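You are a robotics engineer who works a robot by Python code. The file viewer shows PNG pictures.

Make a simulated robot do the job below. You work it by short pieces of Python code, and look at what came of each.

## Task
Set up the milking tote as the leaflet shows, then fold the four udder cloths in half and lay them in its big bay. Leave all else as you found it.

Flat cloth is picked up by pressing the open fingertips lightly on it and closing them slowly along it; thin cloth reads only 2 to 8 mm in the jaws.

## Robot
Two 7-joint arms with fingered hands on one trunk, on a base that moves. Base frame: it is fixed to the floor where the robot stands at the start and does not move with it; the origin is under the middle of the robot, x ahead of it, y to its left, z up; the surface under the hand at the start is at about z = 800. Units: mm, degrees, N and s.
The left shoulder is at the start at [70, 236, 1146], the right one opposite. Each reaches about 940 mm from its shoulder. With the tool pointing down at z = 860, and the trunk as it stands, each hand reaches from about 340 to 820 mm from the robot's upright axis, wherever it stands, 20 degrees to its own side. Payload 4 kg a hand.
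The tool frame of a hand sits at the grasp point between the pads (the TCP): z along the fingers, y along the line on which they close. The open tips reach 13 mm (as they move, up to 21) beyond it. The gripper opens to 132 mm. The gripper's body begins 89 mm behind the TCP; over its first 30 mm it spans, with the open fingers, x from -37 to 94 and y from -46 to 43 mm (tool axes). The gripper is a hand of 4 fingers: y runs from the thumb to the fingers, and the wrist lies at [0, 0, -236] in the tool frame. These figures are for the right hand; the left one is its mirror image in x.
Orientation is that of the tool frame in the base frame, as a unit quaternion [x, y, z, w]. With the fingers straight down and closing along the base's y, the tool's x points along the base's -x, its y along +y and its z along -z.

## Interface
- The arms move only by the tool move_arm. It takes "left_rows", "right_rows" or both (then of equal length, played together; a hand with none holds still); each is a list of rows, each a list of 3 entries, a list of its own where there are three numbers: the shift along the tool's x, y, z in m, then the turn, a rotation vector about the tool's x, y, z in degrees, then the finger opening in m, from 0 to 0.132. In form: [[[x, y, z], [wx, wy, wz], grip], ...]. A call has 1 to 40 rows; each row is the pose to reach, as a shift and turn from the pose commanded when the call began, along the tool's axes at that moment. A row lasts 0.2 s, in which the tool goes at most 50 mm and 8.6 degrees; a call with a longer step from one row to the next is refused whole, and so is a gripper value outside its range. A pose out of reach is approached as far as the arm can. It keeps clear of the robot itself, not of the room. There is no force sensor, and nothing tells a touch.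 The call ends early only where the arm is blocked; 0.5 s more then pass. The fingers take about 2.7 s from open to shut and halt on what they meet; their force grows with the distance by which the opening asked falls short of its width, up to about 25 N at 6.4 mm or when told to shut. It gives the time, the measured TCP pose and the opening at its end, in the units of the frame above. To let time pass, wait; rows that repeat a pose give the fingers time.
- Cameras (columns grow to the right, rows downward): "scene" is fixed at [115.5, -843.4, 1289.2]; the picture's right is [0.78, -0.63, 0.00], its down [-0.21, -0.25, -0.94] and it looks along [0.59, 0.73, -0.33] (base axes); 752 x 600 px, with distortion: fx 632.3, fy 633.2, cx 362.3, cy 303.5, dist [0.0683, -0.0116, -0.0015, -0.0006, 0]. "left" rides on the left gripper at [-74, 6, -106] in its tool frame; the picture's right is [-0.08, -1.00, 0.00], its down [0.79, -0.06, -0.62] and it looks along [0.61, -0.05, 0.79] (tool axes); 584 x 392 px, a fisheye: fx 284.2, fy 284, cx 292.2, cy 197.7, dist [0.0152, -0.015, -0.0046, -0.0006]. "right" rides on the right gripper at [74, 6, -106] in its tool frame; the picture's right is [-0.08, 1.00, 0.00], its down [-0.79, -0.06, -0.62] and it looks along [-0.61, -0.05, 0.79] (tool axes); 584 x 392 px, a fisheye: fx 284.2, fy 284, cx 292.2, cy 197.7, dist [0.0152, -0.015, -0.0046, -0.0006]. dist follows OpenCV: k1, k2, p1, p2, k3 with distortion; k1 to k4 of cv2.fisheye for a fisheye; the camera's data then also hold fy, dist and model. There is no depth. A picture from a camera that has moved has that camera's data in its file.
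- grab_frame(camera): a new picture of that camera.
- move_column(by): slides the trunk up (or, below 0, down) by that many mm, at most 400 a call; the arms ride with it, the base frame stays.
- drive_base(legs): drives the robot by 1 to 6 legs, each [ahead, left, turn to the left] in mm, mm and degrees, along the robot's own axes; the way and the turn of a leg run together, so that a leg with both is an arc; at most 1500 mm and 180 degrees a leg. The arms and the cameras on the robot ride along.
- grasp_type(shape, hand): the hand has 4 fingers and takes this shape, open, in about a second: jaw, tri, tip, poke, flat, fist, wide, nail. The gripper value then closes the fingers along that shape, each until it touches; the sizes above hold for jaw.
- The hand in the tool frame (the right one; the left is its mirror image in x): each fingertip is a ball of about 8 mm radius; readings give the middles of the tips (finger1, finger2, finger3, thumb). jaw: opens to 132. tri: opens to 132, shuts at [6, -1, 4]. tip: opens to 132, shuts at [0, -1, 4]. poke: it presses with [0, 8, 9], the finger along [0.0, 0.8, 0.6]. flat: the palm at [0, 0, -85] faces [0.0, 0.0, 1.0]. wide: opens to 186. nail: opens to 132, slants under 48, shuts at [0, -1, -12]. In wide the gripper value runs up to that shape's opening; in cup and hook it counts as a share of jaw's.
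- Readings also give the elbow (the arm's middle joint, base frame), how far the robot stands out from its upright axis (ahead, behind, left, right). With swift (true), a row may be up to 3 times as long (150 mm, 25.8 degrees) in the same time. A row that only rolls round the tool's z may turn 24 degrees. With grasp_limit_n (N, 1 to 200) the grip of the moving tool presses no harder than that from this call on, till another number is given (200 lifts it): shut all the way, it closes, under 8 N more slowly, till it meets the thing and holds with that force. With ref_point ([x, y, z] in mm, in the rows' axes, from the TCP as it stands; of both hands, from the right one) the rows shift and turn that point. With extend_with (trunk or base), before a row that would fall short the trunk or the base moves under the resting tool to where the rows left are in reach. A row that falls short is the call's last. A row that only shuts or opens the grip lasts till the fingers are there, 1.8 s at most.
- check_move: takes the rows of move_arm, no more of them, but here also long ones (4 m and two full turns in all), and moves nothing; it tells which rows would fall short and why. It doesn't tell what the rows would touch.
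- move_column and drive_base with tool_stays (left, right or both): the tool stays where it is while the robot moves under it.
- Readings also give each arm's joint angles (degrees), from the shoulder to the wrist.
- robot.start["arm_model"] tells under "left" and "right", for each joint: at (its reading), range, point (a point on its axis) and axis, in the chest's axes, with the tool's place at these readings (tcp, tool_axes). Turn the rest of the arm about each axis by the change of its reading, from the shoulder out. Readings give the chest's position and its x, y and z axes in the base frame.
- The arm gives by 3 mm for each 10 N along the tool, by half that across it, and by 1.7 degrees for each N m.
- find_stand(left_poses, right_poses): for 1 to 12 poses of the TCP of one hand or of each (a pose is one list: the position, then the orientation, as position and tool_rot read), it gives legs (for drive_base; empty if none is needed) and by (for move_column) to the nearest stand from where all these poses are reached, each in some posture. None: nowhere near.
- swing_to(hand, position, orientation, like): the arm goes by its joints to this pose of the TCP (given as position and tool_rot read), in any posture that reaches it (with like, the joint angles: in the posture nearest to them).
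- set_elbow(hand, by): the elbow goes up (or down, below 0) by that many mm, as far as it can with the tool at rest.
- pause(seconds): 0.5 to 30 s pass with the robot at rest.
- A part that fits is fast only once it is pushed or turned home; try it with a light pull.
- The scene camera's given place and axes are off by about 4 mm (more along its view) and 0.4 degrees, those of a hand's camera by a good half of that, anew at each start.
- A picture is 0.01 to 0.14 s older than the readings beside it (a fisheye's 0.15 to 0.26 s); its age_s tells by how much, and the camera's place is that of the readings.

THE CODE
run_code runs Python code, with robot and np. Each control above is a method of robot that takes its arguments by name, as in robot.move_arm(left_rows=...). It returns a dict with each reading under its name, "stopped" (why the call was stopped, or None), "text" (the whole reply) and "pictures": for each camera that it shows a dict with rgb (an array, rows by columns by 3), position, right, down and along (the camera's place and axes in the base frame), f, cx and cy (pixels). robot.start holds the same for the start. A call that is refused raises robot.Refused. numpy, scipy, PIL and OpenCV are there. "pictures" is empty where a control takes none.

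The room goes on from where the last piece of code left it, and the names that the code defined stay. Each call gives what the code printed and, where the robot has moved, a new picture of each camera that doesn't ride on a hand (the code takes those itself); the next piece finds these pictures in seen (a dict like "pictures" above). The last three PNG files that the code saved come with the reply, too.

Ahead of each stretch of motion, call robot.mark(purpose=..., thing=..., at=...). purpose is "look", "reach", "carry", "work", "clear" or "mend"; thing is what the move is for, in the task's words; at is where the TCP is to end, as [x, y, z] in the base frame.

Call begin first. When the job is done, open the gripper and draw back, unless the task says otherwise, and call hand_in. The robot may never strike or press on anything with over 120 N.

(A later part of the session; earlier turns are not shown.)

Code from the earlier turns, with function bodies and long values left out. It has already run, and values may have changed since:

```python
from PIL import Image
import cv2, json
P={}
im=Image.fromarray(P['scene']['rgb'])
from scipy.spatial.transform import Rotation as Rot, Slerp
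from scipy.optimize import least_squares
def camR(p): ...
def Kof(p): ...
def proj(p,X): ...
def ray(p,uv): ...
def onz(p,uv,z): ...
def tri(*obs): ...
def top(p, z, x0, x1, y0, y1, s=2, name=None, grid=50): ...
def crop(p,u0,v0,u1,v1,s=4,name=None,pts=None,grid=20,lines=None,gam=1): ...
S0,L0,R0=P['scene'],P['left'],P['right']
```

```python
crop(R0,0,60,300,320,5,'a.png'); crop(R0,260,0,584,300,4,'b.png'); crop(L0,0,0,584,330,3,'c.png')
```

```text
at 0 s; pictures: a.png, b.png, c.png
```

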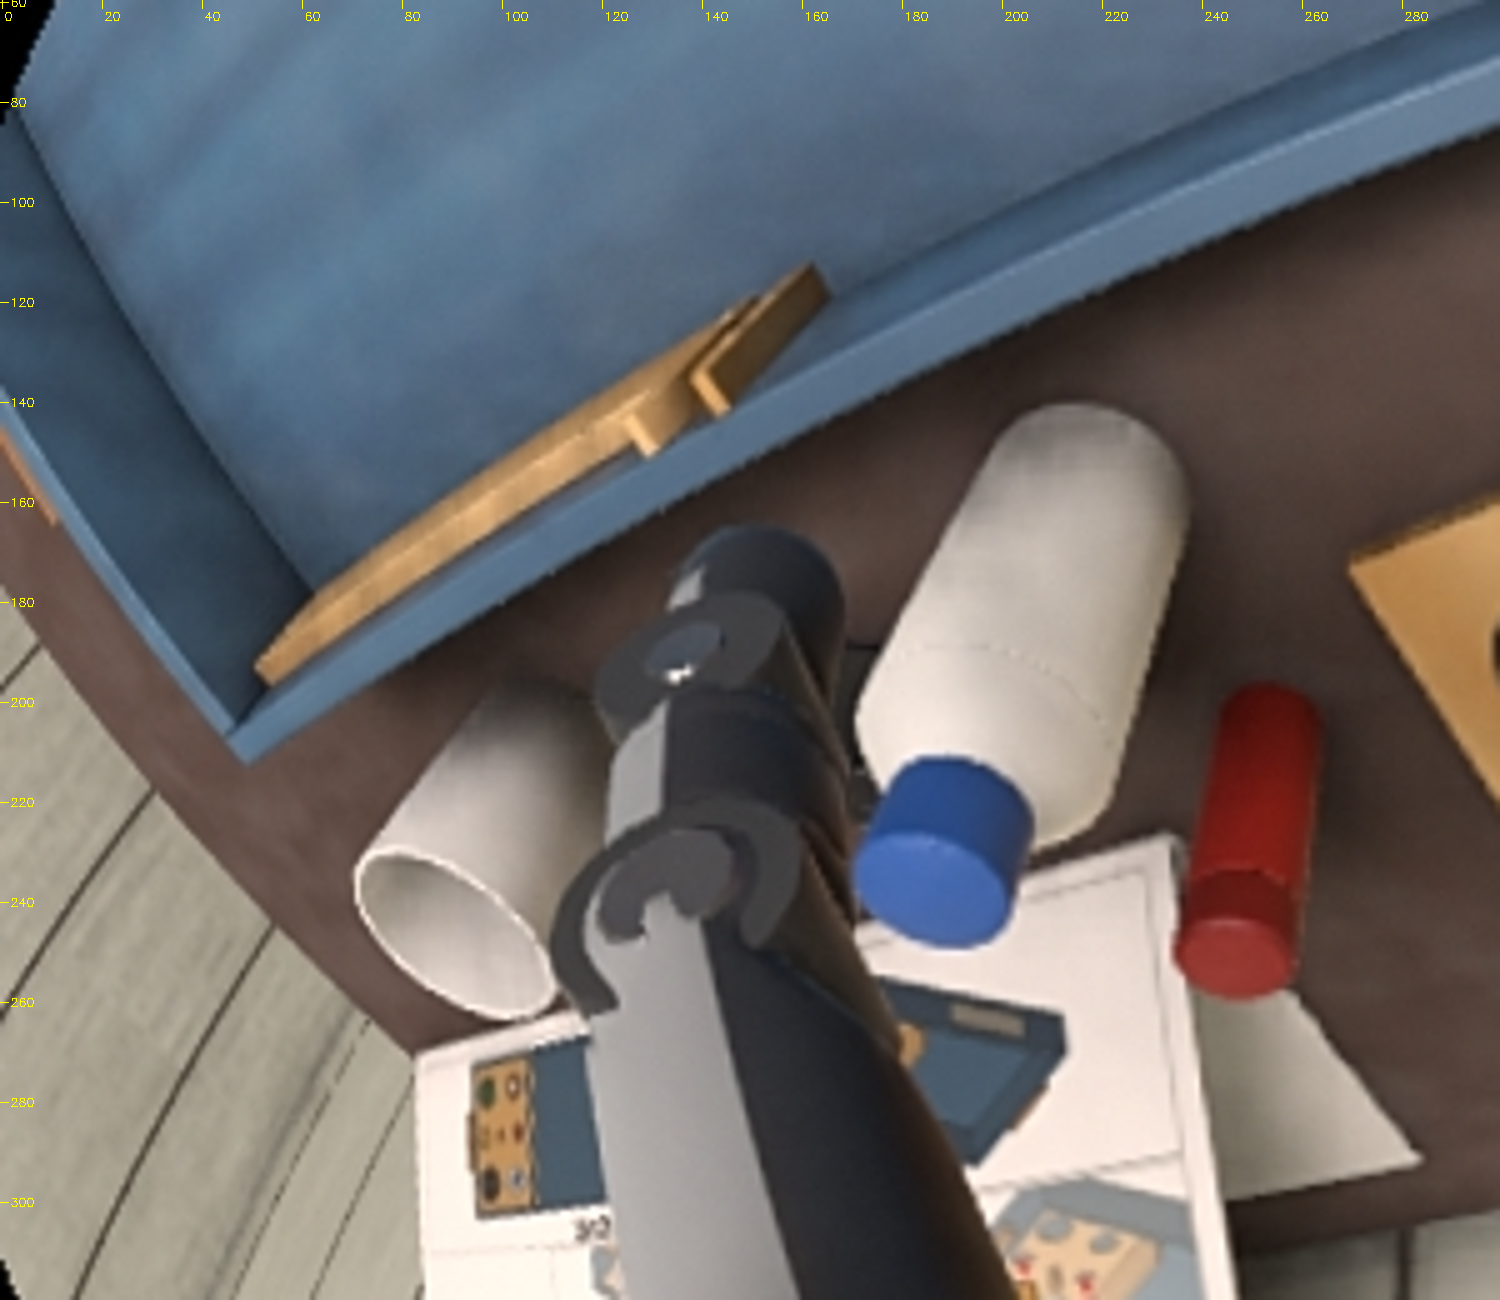

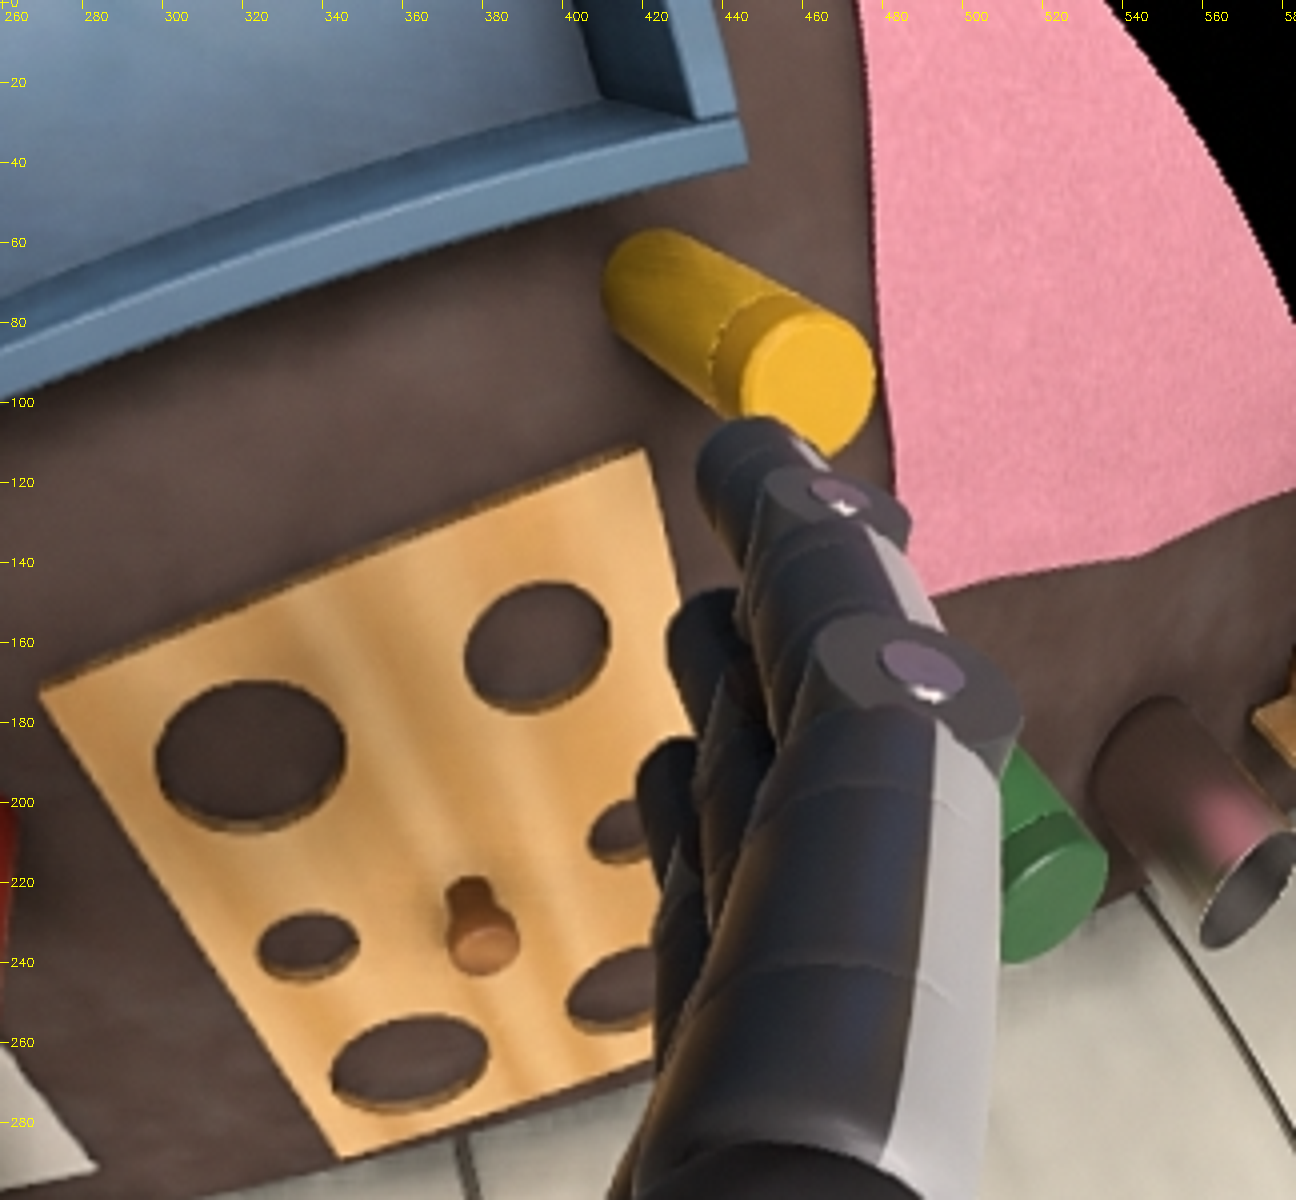

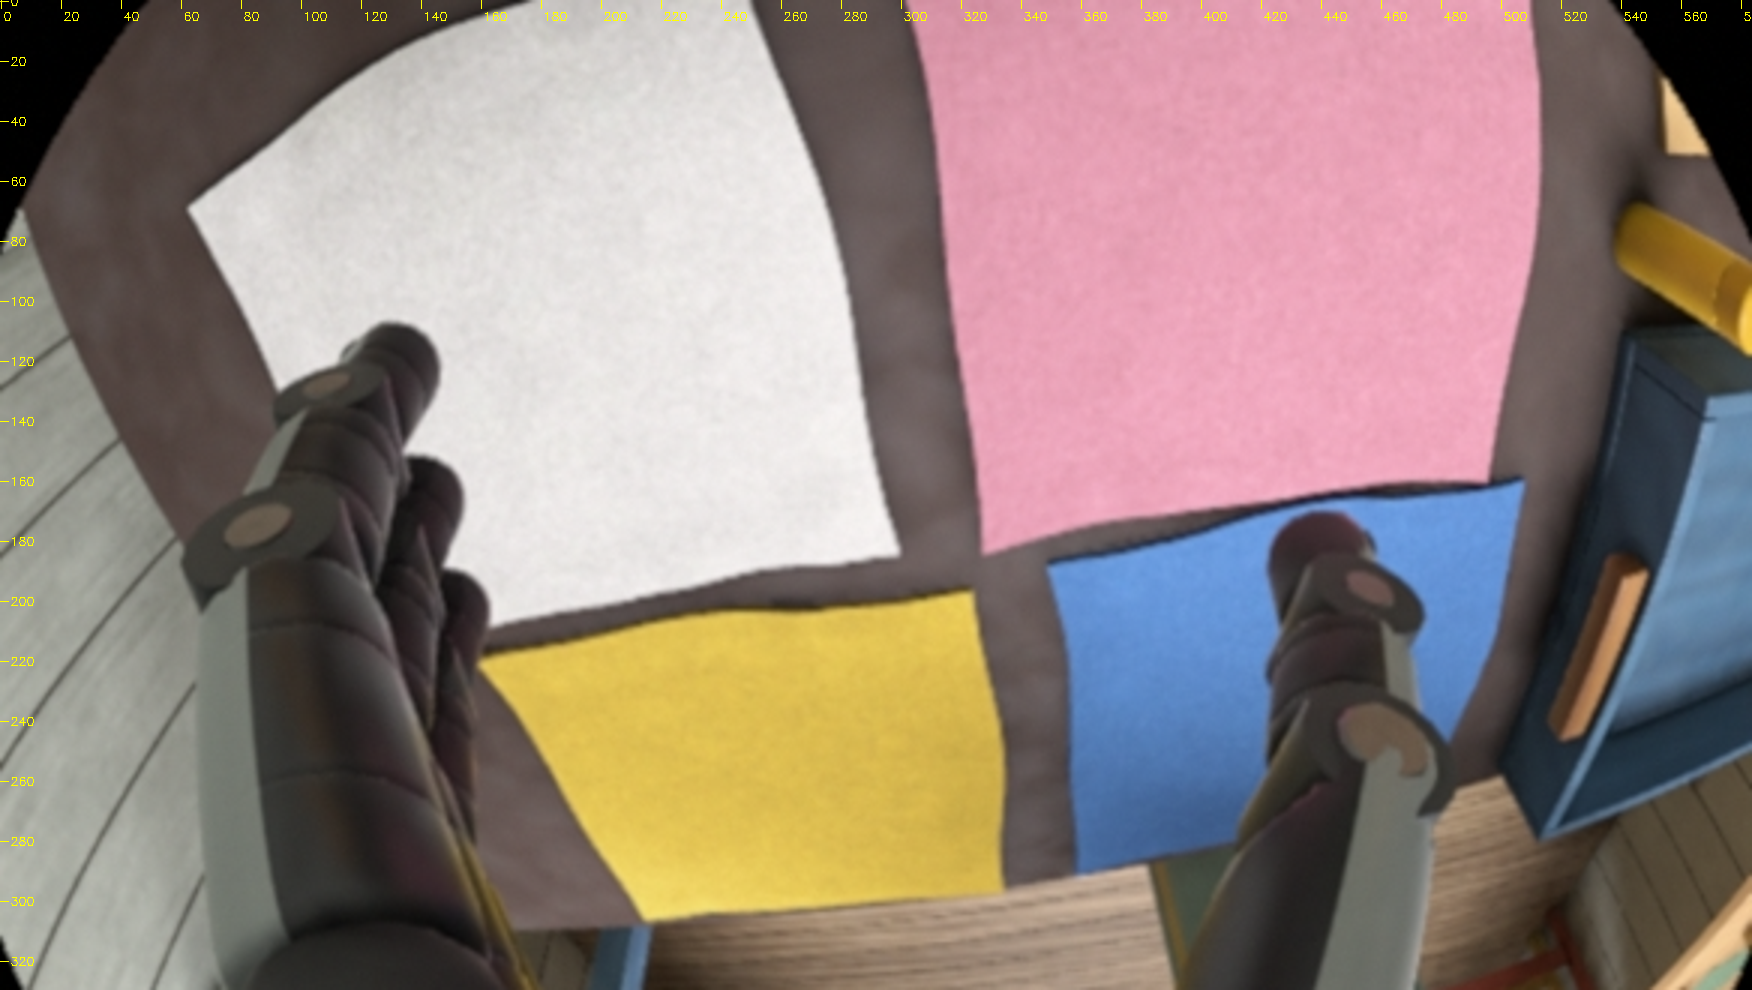

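```python
def cp(u0,v0,s): return lambda x,y:(u0+(x+.5)/s-.5, v0+(y+.5)/s-.5)
sa=cp(0,220,5); sb=cp(230,290,5); sc=cp(0,330,3); ra=cp(0,60,5); rb=cp(260,0,4); lc=cp(0,0,3)
M={
'white c far-left':[(S0,sa(408,355)),(L0,lc(187,207))],
'white c near-right':[(S0,sa(213,643)),(L0,lc(900,555))],
'pink near-left':[(S0,sa(247,666)),(L0,lc(983,554))],
'yellow far-right':[(S0,sa(185,678)),(L0,lc(973,591))],
'blue far-left':[(S0,sa(254,692)),(L0,lc(1047,565))],
'tote FL top':[(S0,sa(977,648)),(R0,rb(747,161)),(L0,lc(1707,397))],
'tote FR top':[(S0,sb(1349,786)),(R0,ra(246,765))],
'tote FL in floor':[(S0,sa(990,820)),(R0,rb(603,98))],
'tote NL top':[(S0,sc(3,313)),(L0,lc(1543,838))],
'plate FR':[(S0,sb(921,226)),(R0,rb(341,1159))],
'plate NL':[(R0,rb(643,451)),(L0,lc(1666,153))],
'hole NL':[(S0,sb(279,357)),(R0,rb(537,647))],
'hole FR':[(S0,sb(752,244)),(R0,rb(410,1063))],
'knob':[(S0,sb(524,226)),(R0,rb(484,948))],
'blue cap':[(S0,sb(612,212)),(R0,ra(933,888))],
'red cap':[(S0,sb(732,267)),(R0,ra(1235,957))],
'yel cap':[(S0,sa(1090,551)),(R0,rb(809,385))],
'white cup':[(S0,sb(1286,560)),(R0,ra(458,933))],
'green':[(S0,sa(1303,350)),(R0,rb(1045,902))],
'rib1 top':[(S0,sb(528,542)),(R0,ra(722,410))],
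'rib2 top':[(S0,sb(590,564)),(R0,ra(651,452))],
'leaf BL':[(S0,sb(888,508)),(R0,ra(1172,833))],
}
for k,v in M.items(): print(k,*tri(*v))
```

```text
white c far-left [513.9 735.6 810. ] [1.8, 1.8]
white c near-right [350.8 423.7 806.6] [2.4, 2.4]
pink near-left [354.3 388.4 807.7] [1.9, 1.9]
yellow far-right [334. 390. 808.] [1.7, 1.7]
blue far-left [350.  359.6 808. ] [1.2, 1.2]
tote FL top [509.6  89.3 871.2] [2.1, 2.9, 0.9]
tote FR top [ 670.2 -422.1  867.5] [2.2, 2.2]
tote FL in floor [502.1  76.4 815.7] [3.2, 3.2]
tote NL top [209.9 -10.3 872.3] [0.7, 0.7]
plate FR [953.2  26.1 802.4] [2.2, 2.2]
plate NL [603.2 100.4 809.5] [2.7, 2.7]
hole NL [672.   74.6 806.7] [3.9, 3.9]
hole FR [883.1  52.3 802.7] [3.9, 3.9]
knob [777.6  63.4 834.5] [3.3, 3.3]
blue cap [ 655.7 -148.1  936.2] [3.1, 3.1]
red cap [ 733.1 -112.4  886.1] [3.5, 3.5]
yel cap [554.8  98.5 891.6] [3.8, 3.8]
white cup [ 727.5 -352.3  880.7] [2.7, 2.7]
green [737.9 269.7 881.4] [4.1, 4.1]
rib1 top [ 587.3 -195.9  869. ] [2.7, 2.7]
rib2 top [ 593.8 -216.7  868.8] [2.3, 2.3]
leaf BL [ 771.  -149.2  801.4] [3.2, 3.2]
at 0 s; pictures: none, as the robot has not moved
```

```python
crop(L0,140,240,584,392,3,'a.png',gam=.7)
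top(L0,0,-1200,600,-1200,1300,.5,'b.png',grid=200)
top(L0,806,-100,700,-100,900,1.3,'c.png')
AM=robot.start['arm_model']
def fk(h,q,full=False):
    m=AM[h]; R=np.eye(3); t=np.zeros(3); pts=[]; axs=[]
    for i in range(7):
        p=np.array(m['point'][i]); a=np.array(m['axis'][i]); a=a/np.linalg.norm(a)
        pts.append(R@p+t); axs.append(R@a)
        Ri=Rot.from_rotvec(a*np.radians(q[i]-m['at'][i])).as_matrix()
        t=t+R@(p-Ri@p); R=R@Ri
    T=R@np.array(m['tcp'])+t; A=R@np.array(m['tool_axes']).T
    return (T,A,np.array(pts),np.array(axs)) if full else (T,A)
for h in ['left','right']:
    T,A,pts,axs=fk(h,np.zeros(7),True); print(h,T,'\n',A,'\n',pts,'\n',axs)
```

```text
left [  69.37  235.22 -941.45] 
 [[ 0.  1.  0.]
 [ 1. -0.  0.]
 [ 0.  0. -1.]] 
 [[  66.    160.7     0.7 ]
 [  66.    233.9     0.8 ]
 [  66.34  234.06 -103.48]
 [  98.59  234.36 -346.49]
 [  68.21  234.68 -626.71]
 [  68.53  234.84 -705.14]
 [  68.69  234.97 -760.14]] 
 [[ 0. -1. -0.]
 [ 1.  0.  0.]
 [-0. -0.  1.]
 [-0. -1. -0.]
 [ 1. -0.  0.]
 [-0. -1. -0.]
 [-0. -0.  1.]]
right [  69.28 -235.84 -942.19] 
 [[ 0.  1.  0.]
 [ 1. -0.  0.]
 [ 0.  0. -1.]] 
 [[  66.   -163.8     0.3 ]
 [  66.   -237.1     0.2 ]
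 [  66.37 -236.93 -103.92]
 [  98.56 -236.59 -347.03]
 [  68.16 -236.24 -627.32]
 [  68.5  -236.17 -705.78]
 [  68.65 -236.12 -760.78]] 
 [[ 0. -1. -0.]
 [-1. -0. -0.]
 [ 0.  0. -1.]
 [-0. -1. -0.]
 [-1.  0. -0.]
 [-0. -1. -0.]
 [ 0.  0. -1.]]
at 0 s; pictures: a.png, b.png, c.png
```

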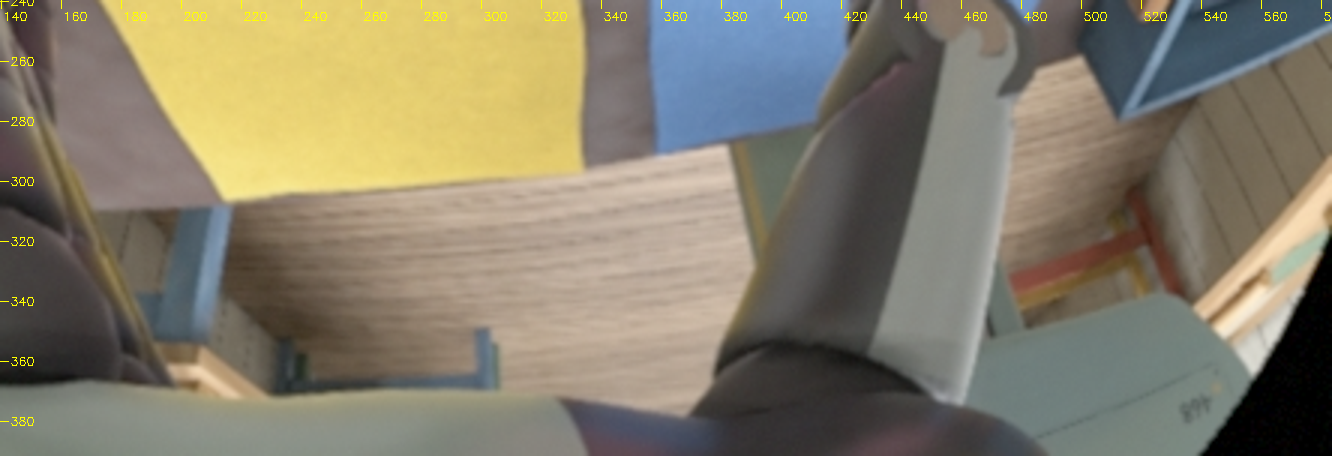

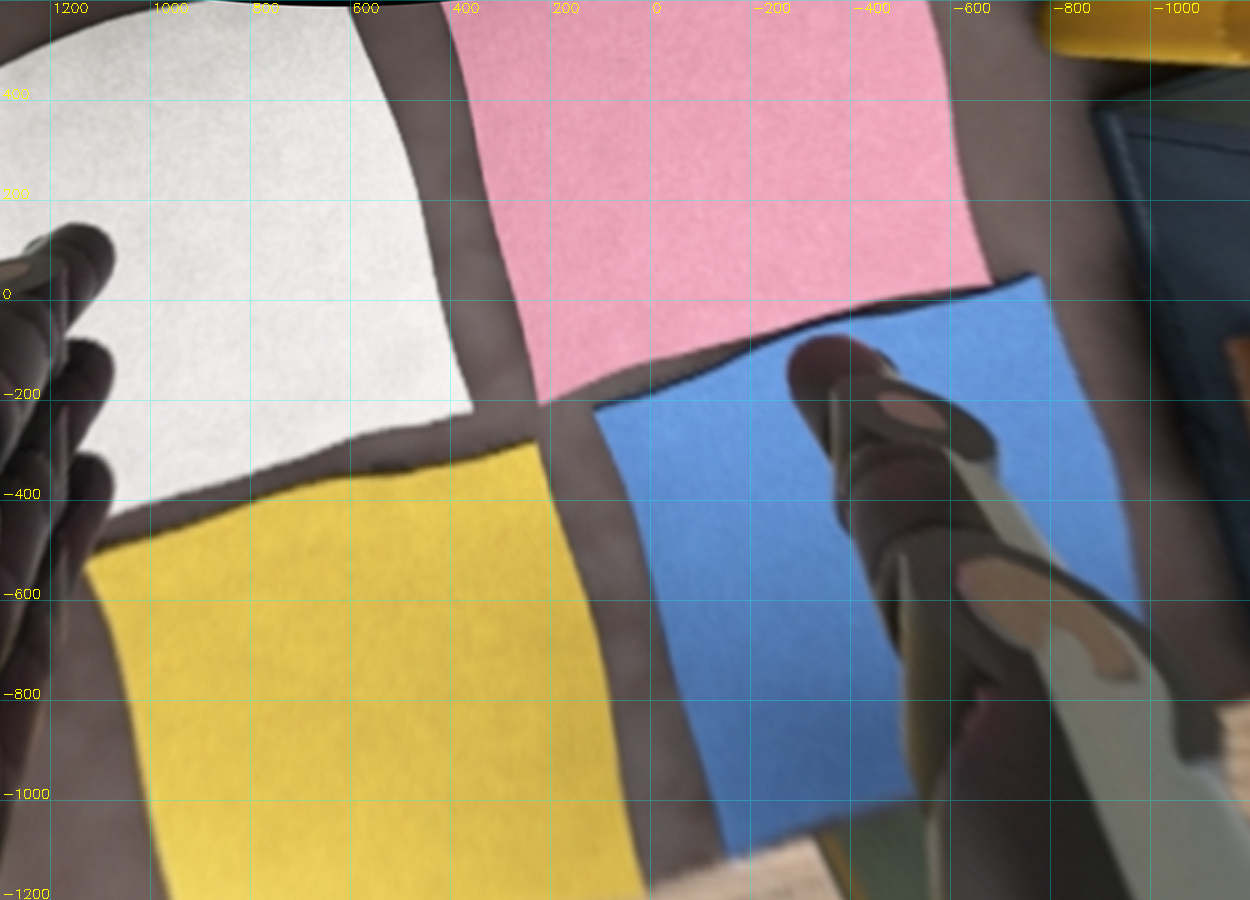

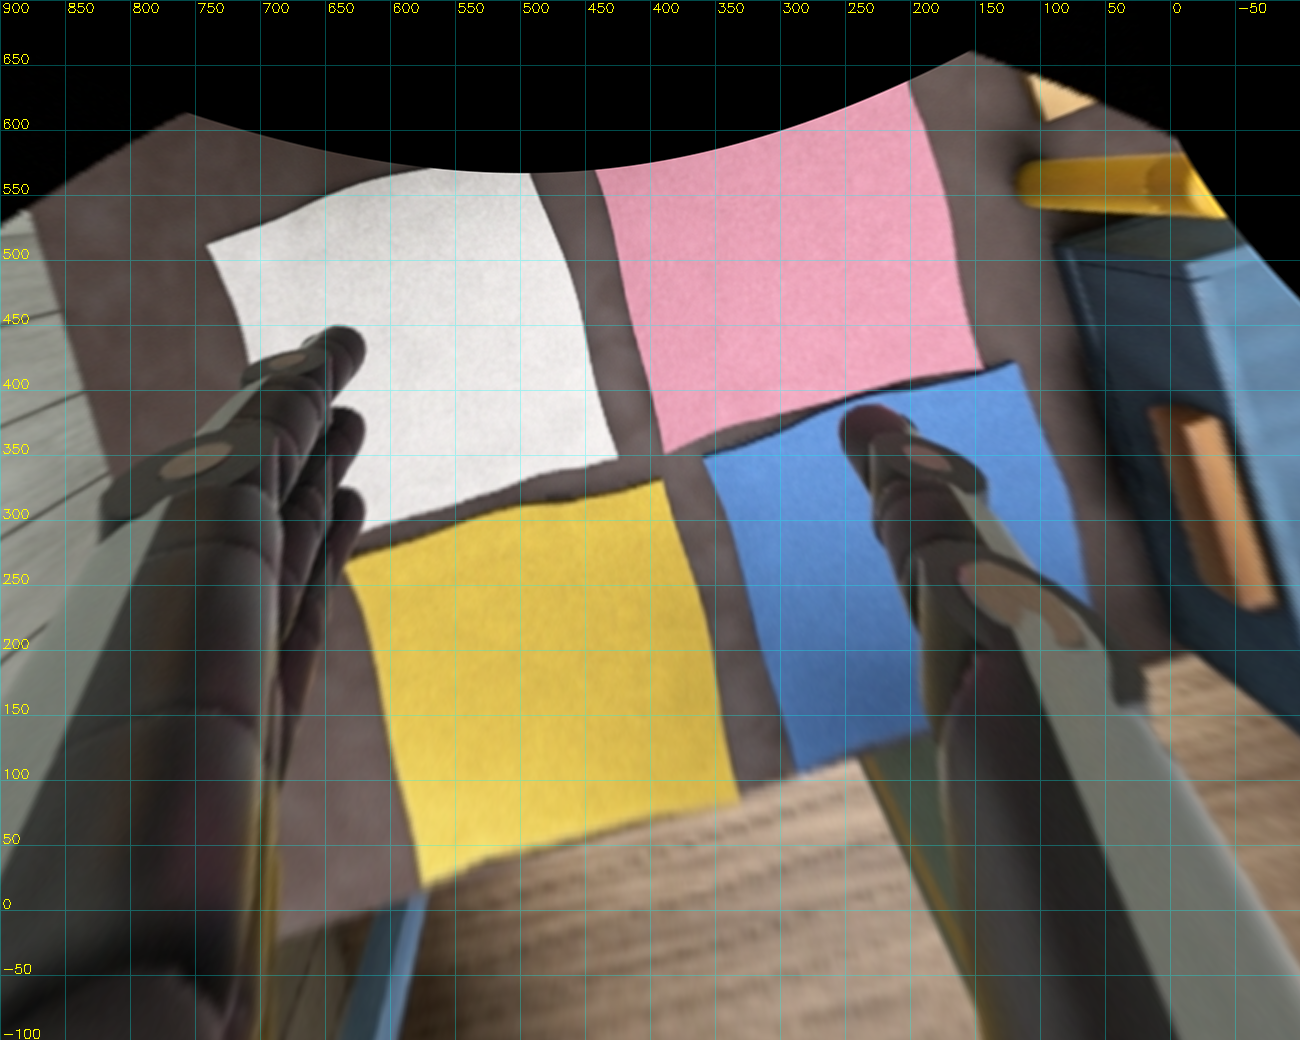

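```python
TH=16.6
def Rz(a): return Rot.from_euler('z',a,degrees=True).as_matrix()
def Rx(a): return Rot.from_euler('x',a,degrees=True).as_matrix()
def Ry(a): return Rot.from_euler('y',a,degrees=True).as_matrix()
RT=Rz(TH)
def W(u,v,z): return RT@np.array([u,v,z],float)
def UV(X): return np.asarray(X,float)@RT
DOWN=np.array([[-1,0,0],[0,1,0],[0,0,-1.]])
def ori(yaw,ty=0,tx=0):
    # yaw relative to the table; ty: lean about the closing axis; tx: lean about tool x
    return Rz(TH+yaw)@DOWN@Ry(ty)@Rx(tx)
ST=dict(robot.start)
def upd(r):
    for k,v in r.items():
        if k not in('pictures',): ST[k]=v
    return r
def pose(h): return np.array(ST[h+'_position'],float),Rot.from_quat(ST[h+'_tool_rot']).as_matrix()
def quat(R): return Rot.from_matrix(R).as_quat().round(5).tolist()
def chest(base=None):
    if base is None: return np.array(ST['chest position']),np.array(ST['chest axes']).T
    u,v,hd,z=base; R=Rz(TH+hd); return W(u,v,z)+R@np.array([4,0,0]),R
def ik(h,X,R,base=None,q0=None,n=12,mg=4,seed=0):
    c,Rc=chest(base); Xc=Rc.T@(X-c); A0=Rc.T@R
    rg=np.array(AM[h]['range']); lo=rg[:,0]+mg; hi=rg[:,1]-mg
    rs=np.random.RandomState(seed); out=[]
    def f(q):
        T,A=fk(h,q); return np.r_[T-Xc,300*Rot.from_matrix(A@A0.T).as_rotvec()]
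    for i in range(n):
        q=np.clip(q0,lo+.01,hi-.01) if (q0 is not None and i==0) else lo+(hi-lo)*rs.uniform(.15,.85,7)
        s=least_squares(f,q,bounds=(lo,hi),max_nfev=40)
        out.append((np.linalg.norm(s.fun),s.x))
    out.sort(key=lambda a:a[0]); return out
def mkpath(X0,R0_,g0,wps,v=42,w=7.5,blend=40,acc=14):
    """wps: list of (X,R,grip[,vmax]); smooth path through them, corners rounded"""
    Xs=[X0]+[np.array(a[0],float) for a in wps]; Rs=[R0_]+[a[1] for a in wps]; G=[g0]+[a[2] for a in wps]
    V=[a[3] if len(a)>3 else v for a in wps]
    seg=[]
    for i in range(len(wps)):
        d=np.linalg.norm(Xs[i+1]-Xs[i]); an=np.degrees(Rot.from_matrix(Rs[i].T@Rs[i+1]).magnitude())
        seg.append(max(d,an*v/w,1.0))
    s=np.r_[0,np.cumsum(seg)]
    N=max(int(s[-1]*2),20); ss=np.linspace(0,s[-1],N); ds=ss[1]-ss[0]
    X=np.stack([np.interp(ss,s,np.array(Xs)[:,k]) for k in range(3)],1)
    Q=Slerp(s,Rot.from_matrix(np.array(Rs)))(ss).as_quat()
    for i in range(1,N):
        if Q[i]@Q[i-1]<0: Q[i]*=-1
    g=np.interp(ss,s,G); vm=np.array(V)[np.clip(np.searchsorted(s,ss,side='right')-1,0,len(V)-1)].astype(float)
    D=np.c_[X,Q]; C=np.r_[np.zeros((1,7)),np.cumsum(D,0)]; k=int(blend/ds/2)
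    idx=np.arange(N); kk=np.minimum(np.minimum(idx,N-1-idx),k)
    D=(C[idx+kk+1]-C[idx-kk])/(2*kk+1)[:,None]
    vm[0]=2;vm[-1]=2
    for i in range(1,N): vm[i]=min(vm[i],np.sqrt(vm[i-1]**2+2*acc*ds))
    for i in range(N-2,-1,-1): vm[i]=min(vm[i],np.sqrt(vm[i+1]**2+2*acc*ds))
    t=np.r_[0,np.cumsum(ds/((vm[1:]+vm[:-1])/2))]
    return t,D,g
def sample(pth,n):
    t,D,g=pth; tt=np.linspace(0,t[-1],n+1)[1:]
    d=np.stack([np.interp(tt,t,D[:,k]) for k in range(7)],1); gg=np.interp(tt,t,g)
    return [(d[i,:3],Rot.from_quat(d[i,3:]).as_matrix(),gg[i]) for i in range(n)]
def torows(X0,R0_,pts):
    return [[(R0_.T@(X-X0)/1000).round(5).tolist(),np.degrees(Rot.from_matrix(R0_.T@R).as_rotvec()).round(3).tolist(),round(float(g)/1000,4)] for X,R,g in pts]
GR={'left':132.,'right':132.}
def plan(left=None,right=None,**kw):
    P_={h:mkpath(*pose(h),GR[h],w,**kw) for h,w in(('left',left),('right',right)) if w}
    n=int(np.ceil(max(p[0][-1] for p in P_.values())))
    return {h:sample(p,n) for h,p in P_.items()}
def rowsof(pl): return {h+'_rows':torows(*pose(h),p) for h,p in pl.items()}
def chk(left=None,right=None):
    a={h+'_rows':torows(*pose(h),[w[:3] for w in ws]) for h,ws in(('left',left),('right',right)) if ws}
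    return robot.check_move(**a)['text']
def show():
    for h in('left','right'):
        X,R=pose(h); e=Rot.from_matrix(DOWN.T@RT.T@R)
        y=RT.T@R[:,1]; z=RT.T@R[:,2]
        print(h,'uvz',UV(X).round(1),'yaw %.1f'%np.degrees(np.arctan2(-y[0],y[1])),'z',z.round(3),'grip',ST[h+'_grip_width'],'q',ST[h+'_joint angles'],'elbow',UV(ST[h+'_elbow']).round(0))
    b=ST['robot x, y, heading']; print('base uv',UV([b[0],b[1],0])[:2],'hd %.1f'%(b[2]-TH),'chest z',ST['chest position'][2],'t',ST['time'],'stopped',ST['stopped'])
show()
for nm,X,yaws in [('div',W(808,439,890),(90,-90)),('slot',W(362,-365,900),(0,180))]:
    for y in yaws:
        o=ik('left',X,ori(y),n=6); print(nm,y,o[0][0].round(1),o[0][1].round(0))
print(chk(left=[(W(808,439,960),ori(90),60),(W(808,439,890),ori(90),60),(W(808,439,1000),ori(90),60),(W(500,100,1050),ori(45),60),(W(362,-365,1000),ori(0),60),(W(362,-365,890),ori(0),60)]))
```

```text
left uvz [593.2 288.6 998.6] yaw -16.5 z [-0.  0. -1.] grip 131.9 q [-20.6, 137.2, 12.1, 102.2, -63.1, 38.7, -144.2] elbow [ 313.  394. 1378.]
right uvz [ 521.6 -202.4  996.7] yaw -16.6 z [-0. -0. -1.] grip 132.0 q [120.4, 11.3, -107.1, 82.5, -83.7, 30.7, 68.4] elbow [ 280. -369. 1313.]
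base uv [0.54 0.05] hd -16.5 chest z 1146.2 t 0.0 stopped None
div 90 4.0 [ 82.  35.   5.  10.  -0. -93. 161.]
div -90 3.9 [ 82.  35.   5.  10.  -0. -93. -19.]
slot 0 42.1 [105. -19. -95.  70. -79.  15. -73.]
slot 180 42.0 [105. -19. -95.  70. -79.  15. 107.]
left hand would fall short: row 1, 2, 3, 4, 5, 6 (row 1: joint 2 at its end (1 is at the shoulder); short by 70.0 mm and 28.0 degrees; no clear posture reaches the last pose from here; it does with the base 71.0 mm ahead and -71.0 to the left; it does with the tool turned by [-14.0, -4.0, 0.0] degrees about the base axes; with extend_with the robot looks for a place from which the rows are in reach)
left fingertips at the last pose, as now bent (base frame): [[450.0, -170.0, 886.0], [428.0, -176.0, 886.0], [406.0, -183.0, 886.0], [471.0, -320.0, 887.0]]
at 0 s; pictures: scene
```

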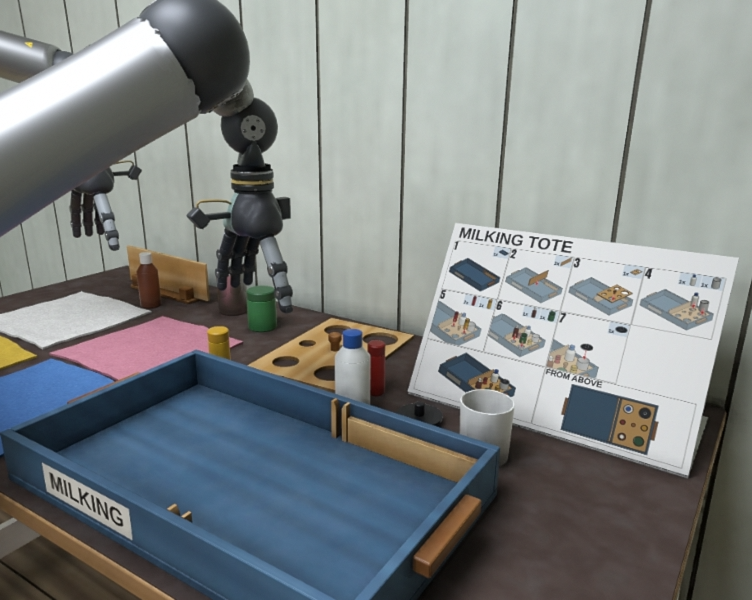

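```python
for uv in [(530,338),(556,365),(470,354),(484,386),(383,289),(392,328),(474,328),(481,349),(468,345)]:
    d=ray(L0,uv)[0]; print(uv,[ (L0['position']+d*(x-L0['position'][0])/d[0]).round(0).tolist() for x in(100,0,-100)])
for uv in [(20,540),(0,525),(45,545),(0,560)]:
    print(uv,[UV(onz(S0,uv,z)).round(0).tolist() for z in(700,400,200,0)])
def PP(X,R): return list(map(float,X))+quat(R)
try:
    r=robot.find_stand(left_poses=[PP(W(808,439,890),ori(-90)),PP(W(362,-365,900),ori(180)),PP(W(818,175,880),ori(-90)),PP(W(465,-530,890),ori(180)),PP(W(265,-425,920),ori(180)),PP(W(265,-530,880),ori(180))],
      right_poses=[PP(W(764,-160,830),ori(0)),PP(W(362,-480,890),ori(0)),PP(W(671,-316,870),ori(0))])
    print(r['text'])
except Exception as e: print(e)
try:
    r=robot.find_stand(left_poses=[PP(W(808,439,890),ori(-90)),PP(W(362,-365,900),ori(180)),PP(W(818,175,880),ori(-90)),PP(W(465,-530,890),ori(180)),PP(W(265,-425,920),ori(180)),PP(W(265,-530,880),ori(180))])
    print(r['text'])
    r=robot.find_stand(left_poses=[PP(W(1000,0,1000),ori(-90))]); print(r['text'])
    r=robot.find_stand(left_poses=[PP(W(1100,0,1000),ori(-90))]); print(r['text'])
except Exception as e: print(e)
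crop(S0,0,460,200,600,5,'a.png',gam=.7)
```

```text
(530, 338) [[100.0, -114.0, 972.0], [0.0, -237.0, 943.0], [-100.0, -360.0, 914.0]]
(556, 365) [[100.0, -177.0, 1068.0], [0.0, -314.0, 1060.0], [-100.0, -451.0, 1052.0]]
(470, 354) [[100.0, 76.0, 967.0], [0.0, -5.0, 937.0], [-100.0, -87.0, 906.0]]
(484, 386) [[100.0, 64.0, 1041.0], [0.0, -20.0, 1027.0], [-100.0, -104.0, 1013.0]]
(383, 289) [[100.0, 231.0, 799.0], [0.0, 183.0, 732.0], [-100.0, 136.0, 665.0]]
(392, 328) [[100.0, 231.0, 888.0], [0.0, 183.0, 841.0], [-100.0, 136.0, 793.0]]
(474, 328) [[100.0, 44.0, 912.0], [0.0, -44.0, 869.0], [-100.0, -133.0, 827.0]]
(481, 349) [[100.0, 45.0, 962.0], [0.0, -44.0, 931.0], [-100.0, -132.0, 899.0]]
(468, 345) [[100.0, 74.0, 947.0], [0.0, -8.0, 912.0], [-100.0, -90.0, 877.0]]
(20, 540) [[205.0, -51.0, 700.0], [376.0, 352.0, 400.0], [489.0, 620.0, 200.0], [603.0, 888.0, 0.0]]
(0, 525) [[207.0, 3.0, 700.0], [378.0, 432.0, 400.0], [493.0, 719.0, 200.0], [607.0, 1005.0, 0.0]]
(45, 545) [[218.0, -88.0, 700.0], [395.0, 295.0, 400.0], [513.0, 551.0, 200.0], [631.0, 807.0, 0.0]]
(0, 560) [[171.0, -67.0, 700.0], [324.0, 327.0, 400.0], [427.0, 590.0, 200.0], [529.0, 853.0, 0.0]]
legs: None
by: None
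legs: [[0.0, 75.0, 0.0], [0.0, 0.0, -60.0]]
by: 0.0
legs: None
by: None
legs: None
by: None
at 0 s; pictures: scene, a.png
```

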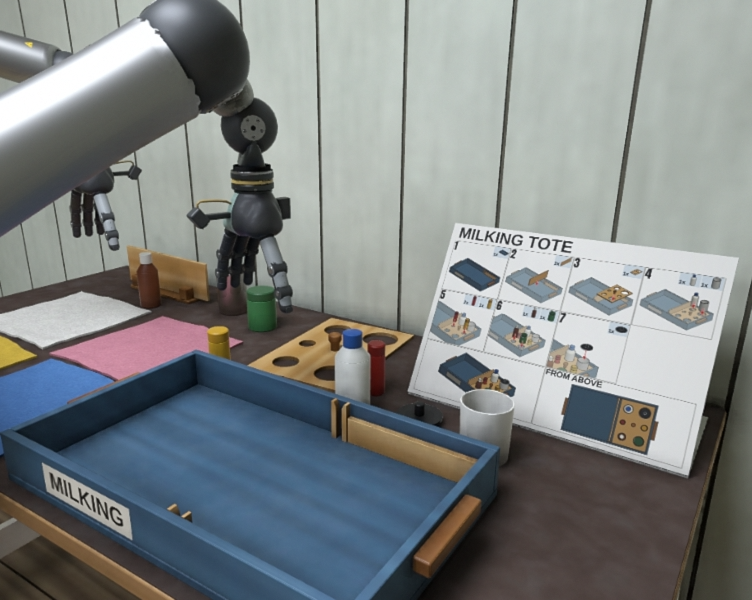

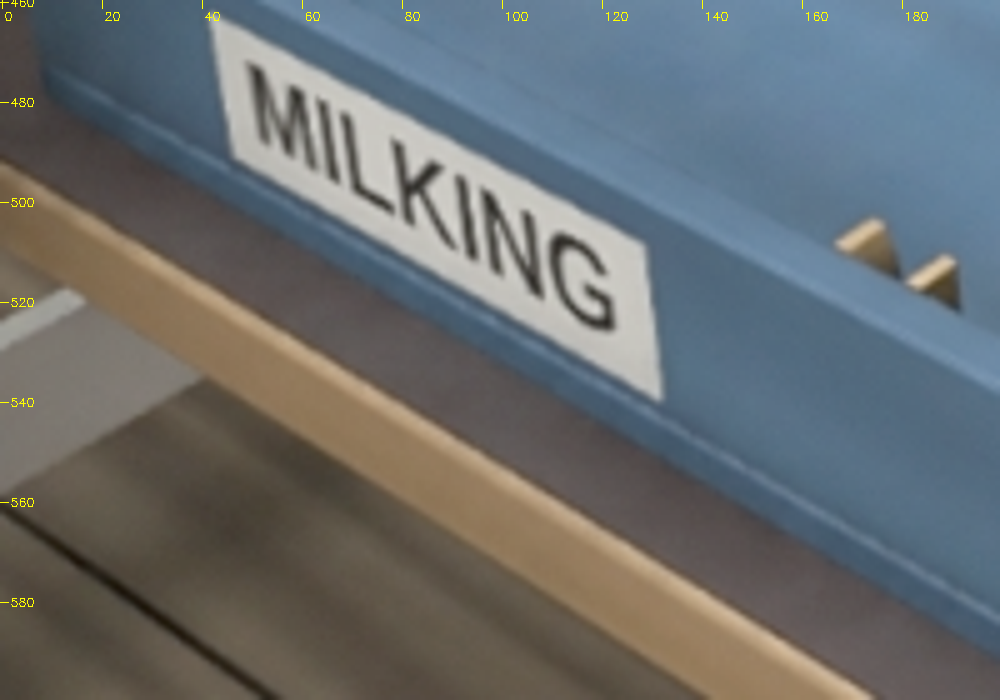

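```python
import time
def ikq(h,X,R,base=None,q0=None,free7=False):
    c,Rc=chest(base); Xc=Rc.T@(X-c); A0=Rc.T@R
    rg=np.array(AM[h]['range']); mid=rg.mean(1); hw=(rg[:,1]-rg[:,0])/2
    def f(q):
        T,A=fk(h,q)
        e=300*Rot.from_matrix(A@A0.T).as_rotvec() if not free7 else 300*(A[:,2]-A0[:,2])
        m=np.minimum(q-rg[:,0],rg[:,1]-q)
        return np.r_[T-Xc,e,0.6*np.exp(-m/15)]
    q=np.array([80,20,-80,70,-60,-20,0.]) if q0 is None else np.array(q0,float)
    s=least_squares(f,q,bounds=(rg[:,0],rg[:,1]),max_nfev=60)
    m=np.minimum(s.x-rg[:,0],rg[:,1]-s.x)
    return np.linalg.norm(s.fun[:6]),s.x,m.min()
T_=[('div',808,439,890),('divup',790,400,1010),('slot',362,-365,890),('slotup',362,-365,990),('knob',764,-160,828),('cup',818,175,865),('FR',465,-530,875),('FRup',465,-530,980),('NL',265,-425,915),('NLup',265,-425,1020),('NR',265,-530,875),('NRup',265,-530,1000),('yel',560,-63,875),('yelup',560,-63,1000),('lid',652,-423,825)]
t0=time.time()
for base in [(60,-30,-55,1300),(70,-80,-50,1300),(40,-30,-62,1300),(60,-30,-55,1250),(60,-30,-55,1350)]:
    s=''
    for nm,u,v,z in T_:
        e,q,m=ikq('left',W(u,v,z),ori(180),base,free7=True); s+=' %s:%d/%d'%(nm,e,m)
    print(base,s)
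print(time.time()-t0)
```

```text
(60, -30, -55, 1300)  div:0/33 divup:0/21 slot:0/24 slotup:0/24 knob:0/23 cup:0/26 FR:0/20 FRup:0/19 NL:0/20 NLup:0/21 NR:0/8 NRup:0/9 yel:0/14 yelup:17/0 lid:0/21
(70, -80, -50, 1300)  div:0/30 divup:0/21 slot:0/24 slotup:0/23 knob:0/23 cup:0/24 FR:0/21 FRup:0/21 NL:0/18 NLup:0/19 NR:0/7 NRup:0/9 yel:0/12 yelup:0/1 lid:0/23
(40, -30, -62, 1300)  div:11/0 divup:0/26 slot:0/23 slotup:0/22 knob:0/23 cup:0/33 FR:0/21 FRup:0/19 NL:0/24 NLup:0/26 NR:0/20 NRup:0/20 yel:0/14 yelup:0/4 lid:0/22
(60, -30, -55, 1250)  div:0/33 divup:0/21 slot:0/21 slotup:0/26 knob:0/18 cup:0/19 FR:0/20 FRup:0/18 NL:0/21 NLup:0/22 NR:0/8 NRup:0/9 yel:0/5 yelup:33/0 lid:0/20
(60, -30, -55, 1350)  div:1/0 divup:0/26 slot:0/24 slotup:0/21 knob:0/26 cup:0/33 FR:0/18 FRup:0/20 NL:0/20 NLup:0/21 NR:0/6 NRup:0/9 yel:0/20 yelup:0/0 lid:0/18
12.159753799438477
at 0 s; pictures: none, as the robot has not moved
```

```python
PICS={'S0':(S0,'scene',None),'L0':(L0,'left',pose('left')),'R0':(R0,'right',pose('right'))}
CAL={c:np.zeros(6) for c in('scene','left','right')}
def adj(p,d):
    q=dict(p); R=camR(p); q['position']=p['position']+R.T@d[:3]
    R2=Rot.from_rotvec(np.radians(d[3:])).as_matrix().T@R
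    q['right'],q['down'],q['along']=R2; return q
def C(n): return adj(PICS[n][0],CAL[PICS[n][1]])
OBS={}
nm={id(S0):'S0',id(L0):'L0',id(R0):'R0'}
for k,v in M.items(): OBS[k]=[(nm[id(p)],uv) for p,uv in v]
FIX=[]  # (picture, pixel, known point, sigma px)
def tipsW(h):
    X,R=pose(h); return X+np.array(ST[h+'_fingertips'])@R.T
tl,tr=tipsW('left'),tipsW('right')
print(proj(S0,tl),proj(S0,tr)); print(proj(L0,tl),proj(R0,tr))
crop(S0,50,190,320,330,5,'a.png',pts=np.r_[tl,tr])
crop(L0,80,80,500,260,3,'b.png',pts=tl); crop(R0,100,80,500,260,3,'c.png',pts=tr)
for nm_,uv,z in [('BR',sa(1043,404),809),('foot',sa(945,417),803),('footL',sa(655,333),803),('brown front',sa(755,441),803),('cup front',sa(1165,477),803)]:
    print(nm_,UV(onz(S0,uv,z)))
```

```text
[[ 96.9  231.71]
 [ 85.38 232.89]
 [ 73.35 234.42]
 [111.44 246.85]] [[219.1  285.91]
 [232.71 282.93]
 [245.26 280.36]
 [283.21 307.04]]
[[134.17 125.43]
 [143.81 167.27]
 [153.6  203.08]
 [436.96 184.5 ]] [[447.33 126.13]
 [438.31 168.6 ]
 [430.16 202.93]
 [147.1  187.21]]
BR [826.2  251.75 809.  ]
foot [799.29 288.61 803.  ]
footL [805.15 508.1  803.  ]
brown front [727.87 333.13 803.  ]
cup front [798.91 145.38 803.  ]
at 0 s; pictures: a.png, b.png, c.png
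```

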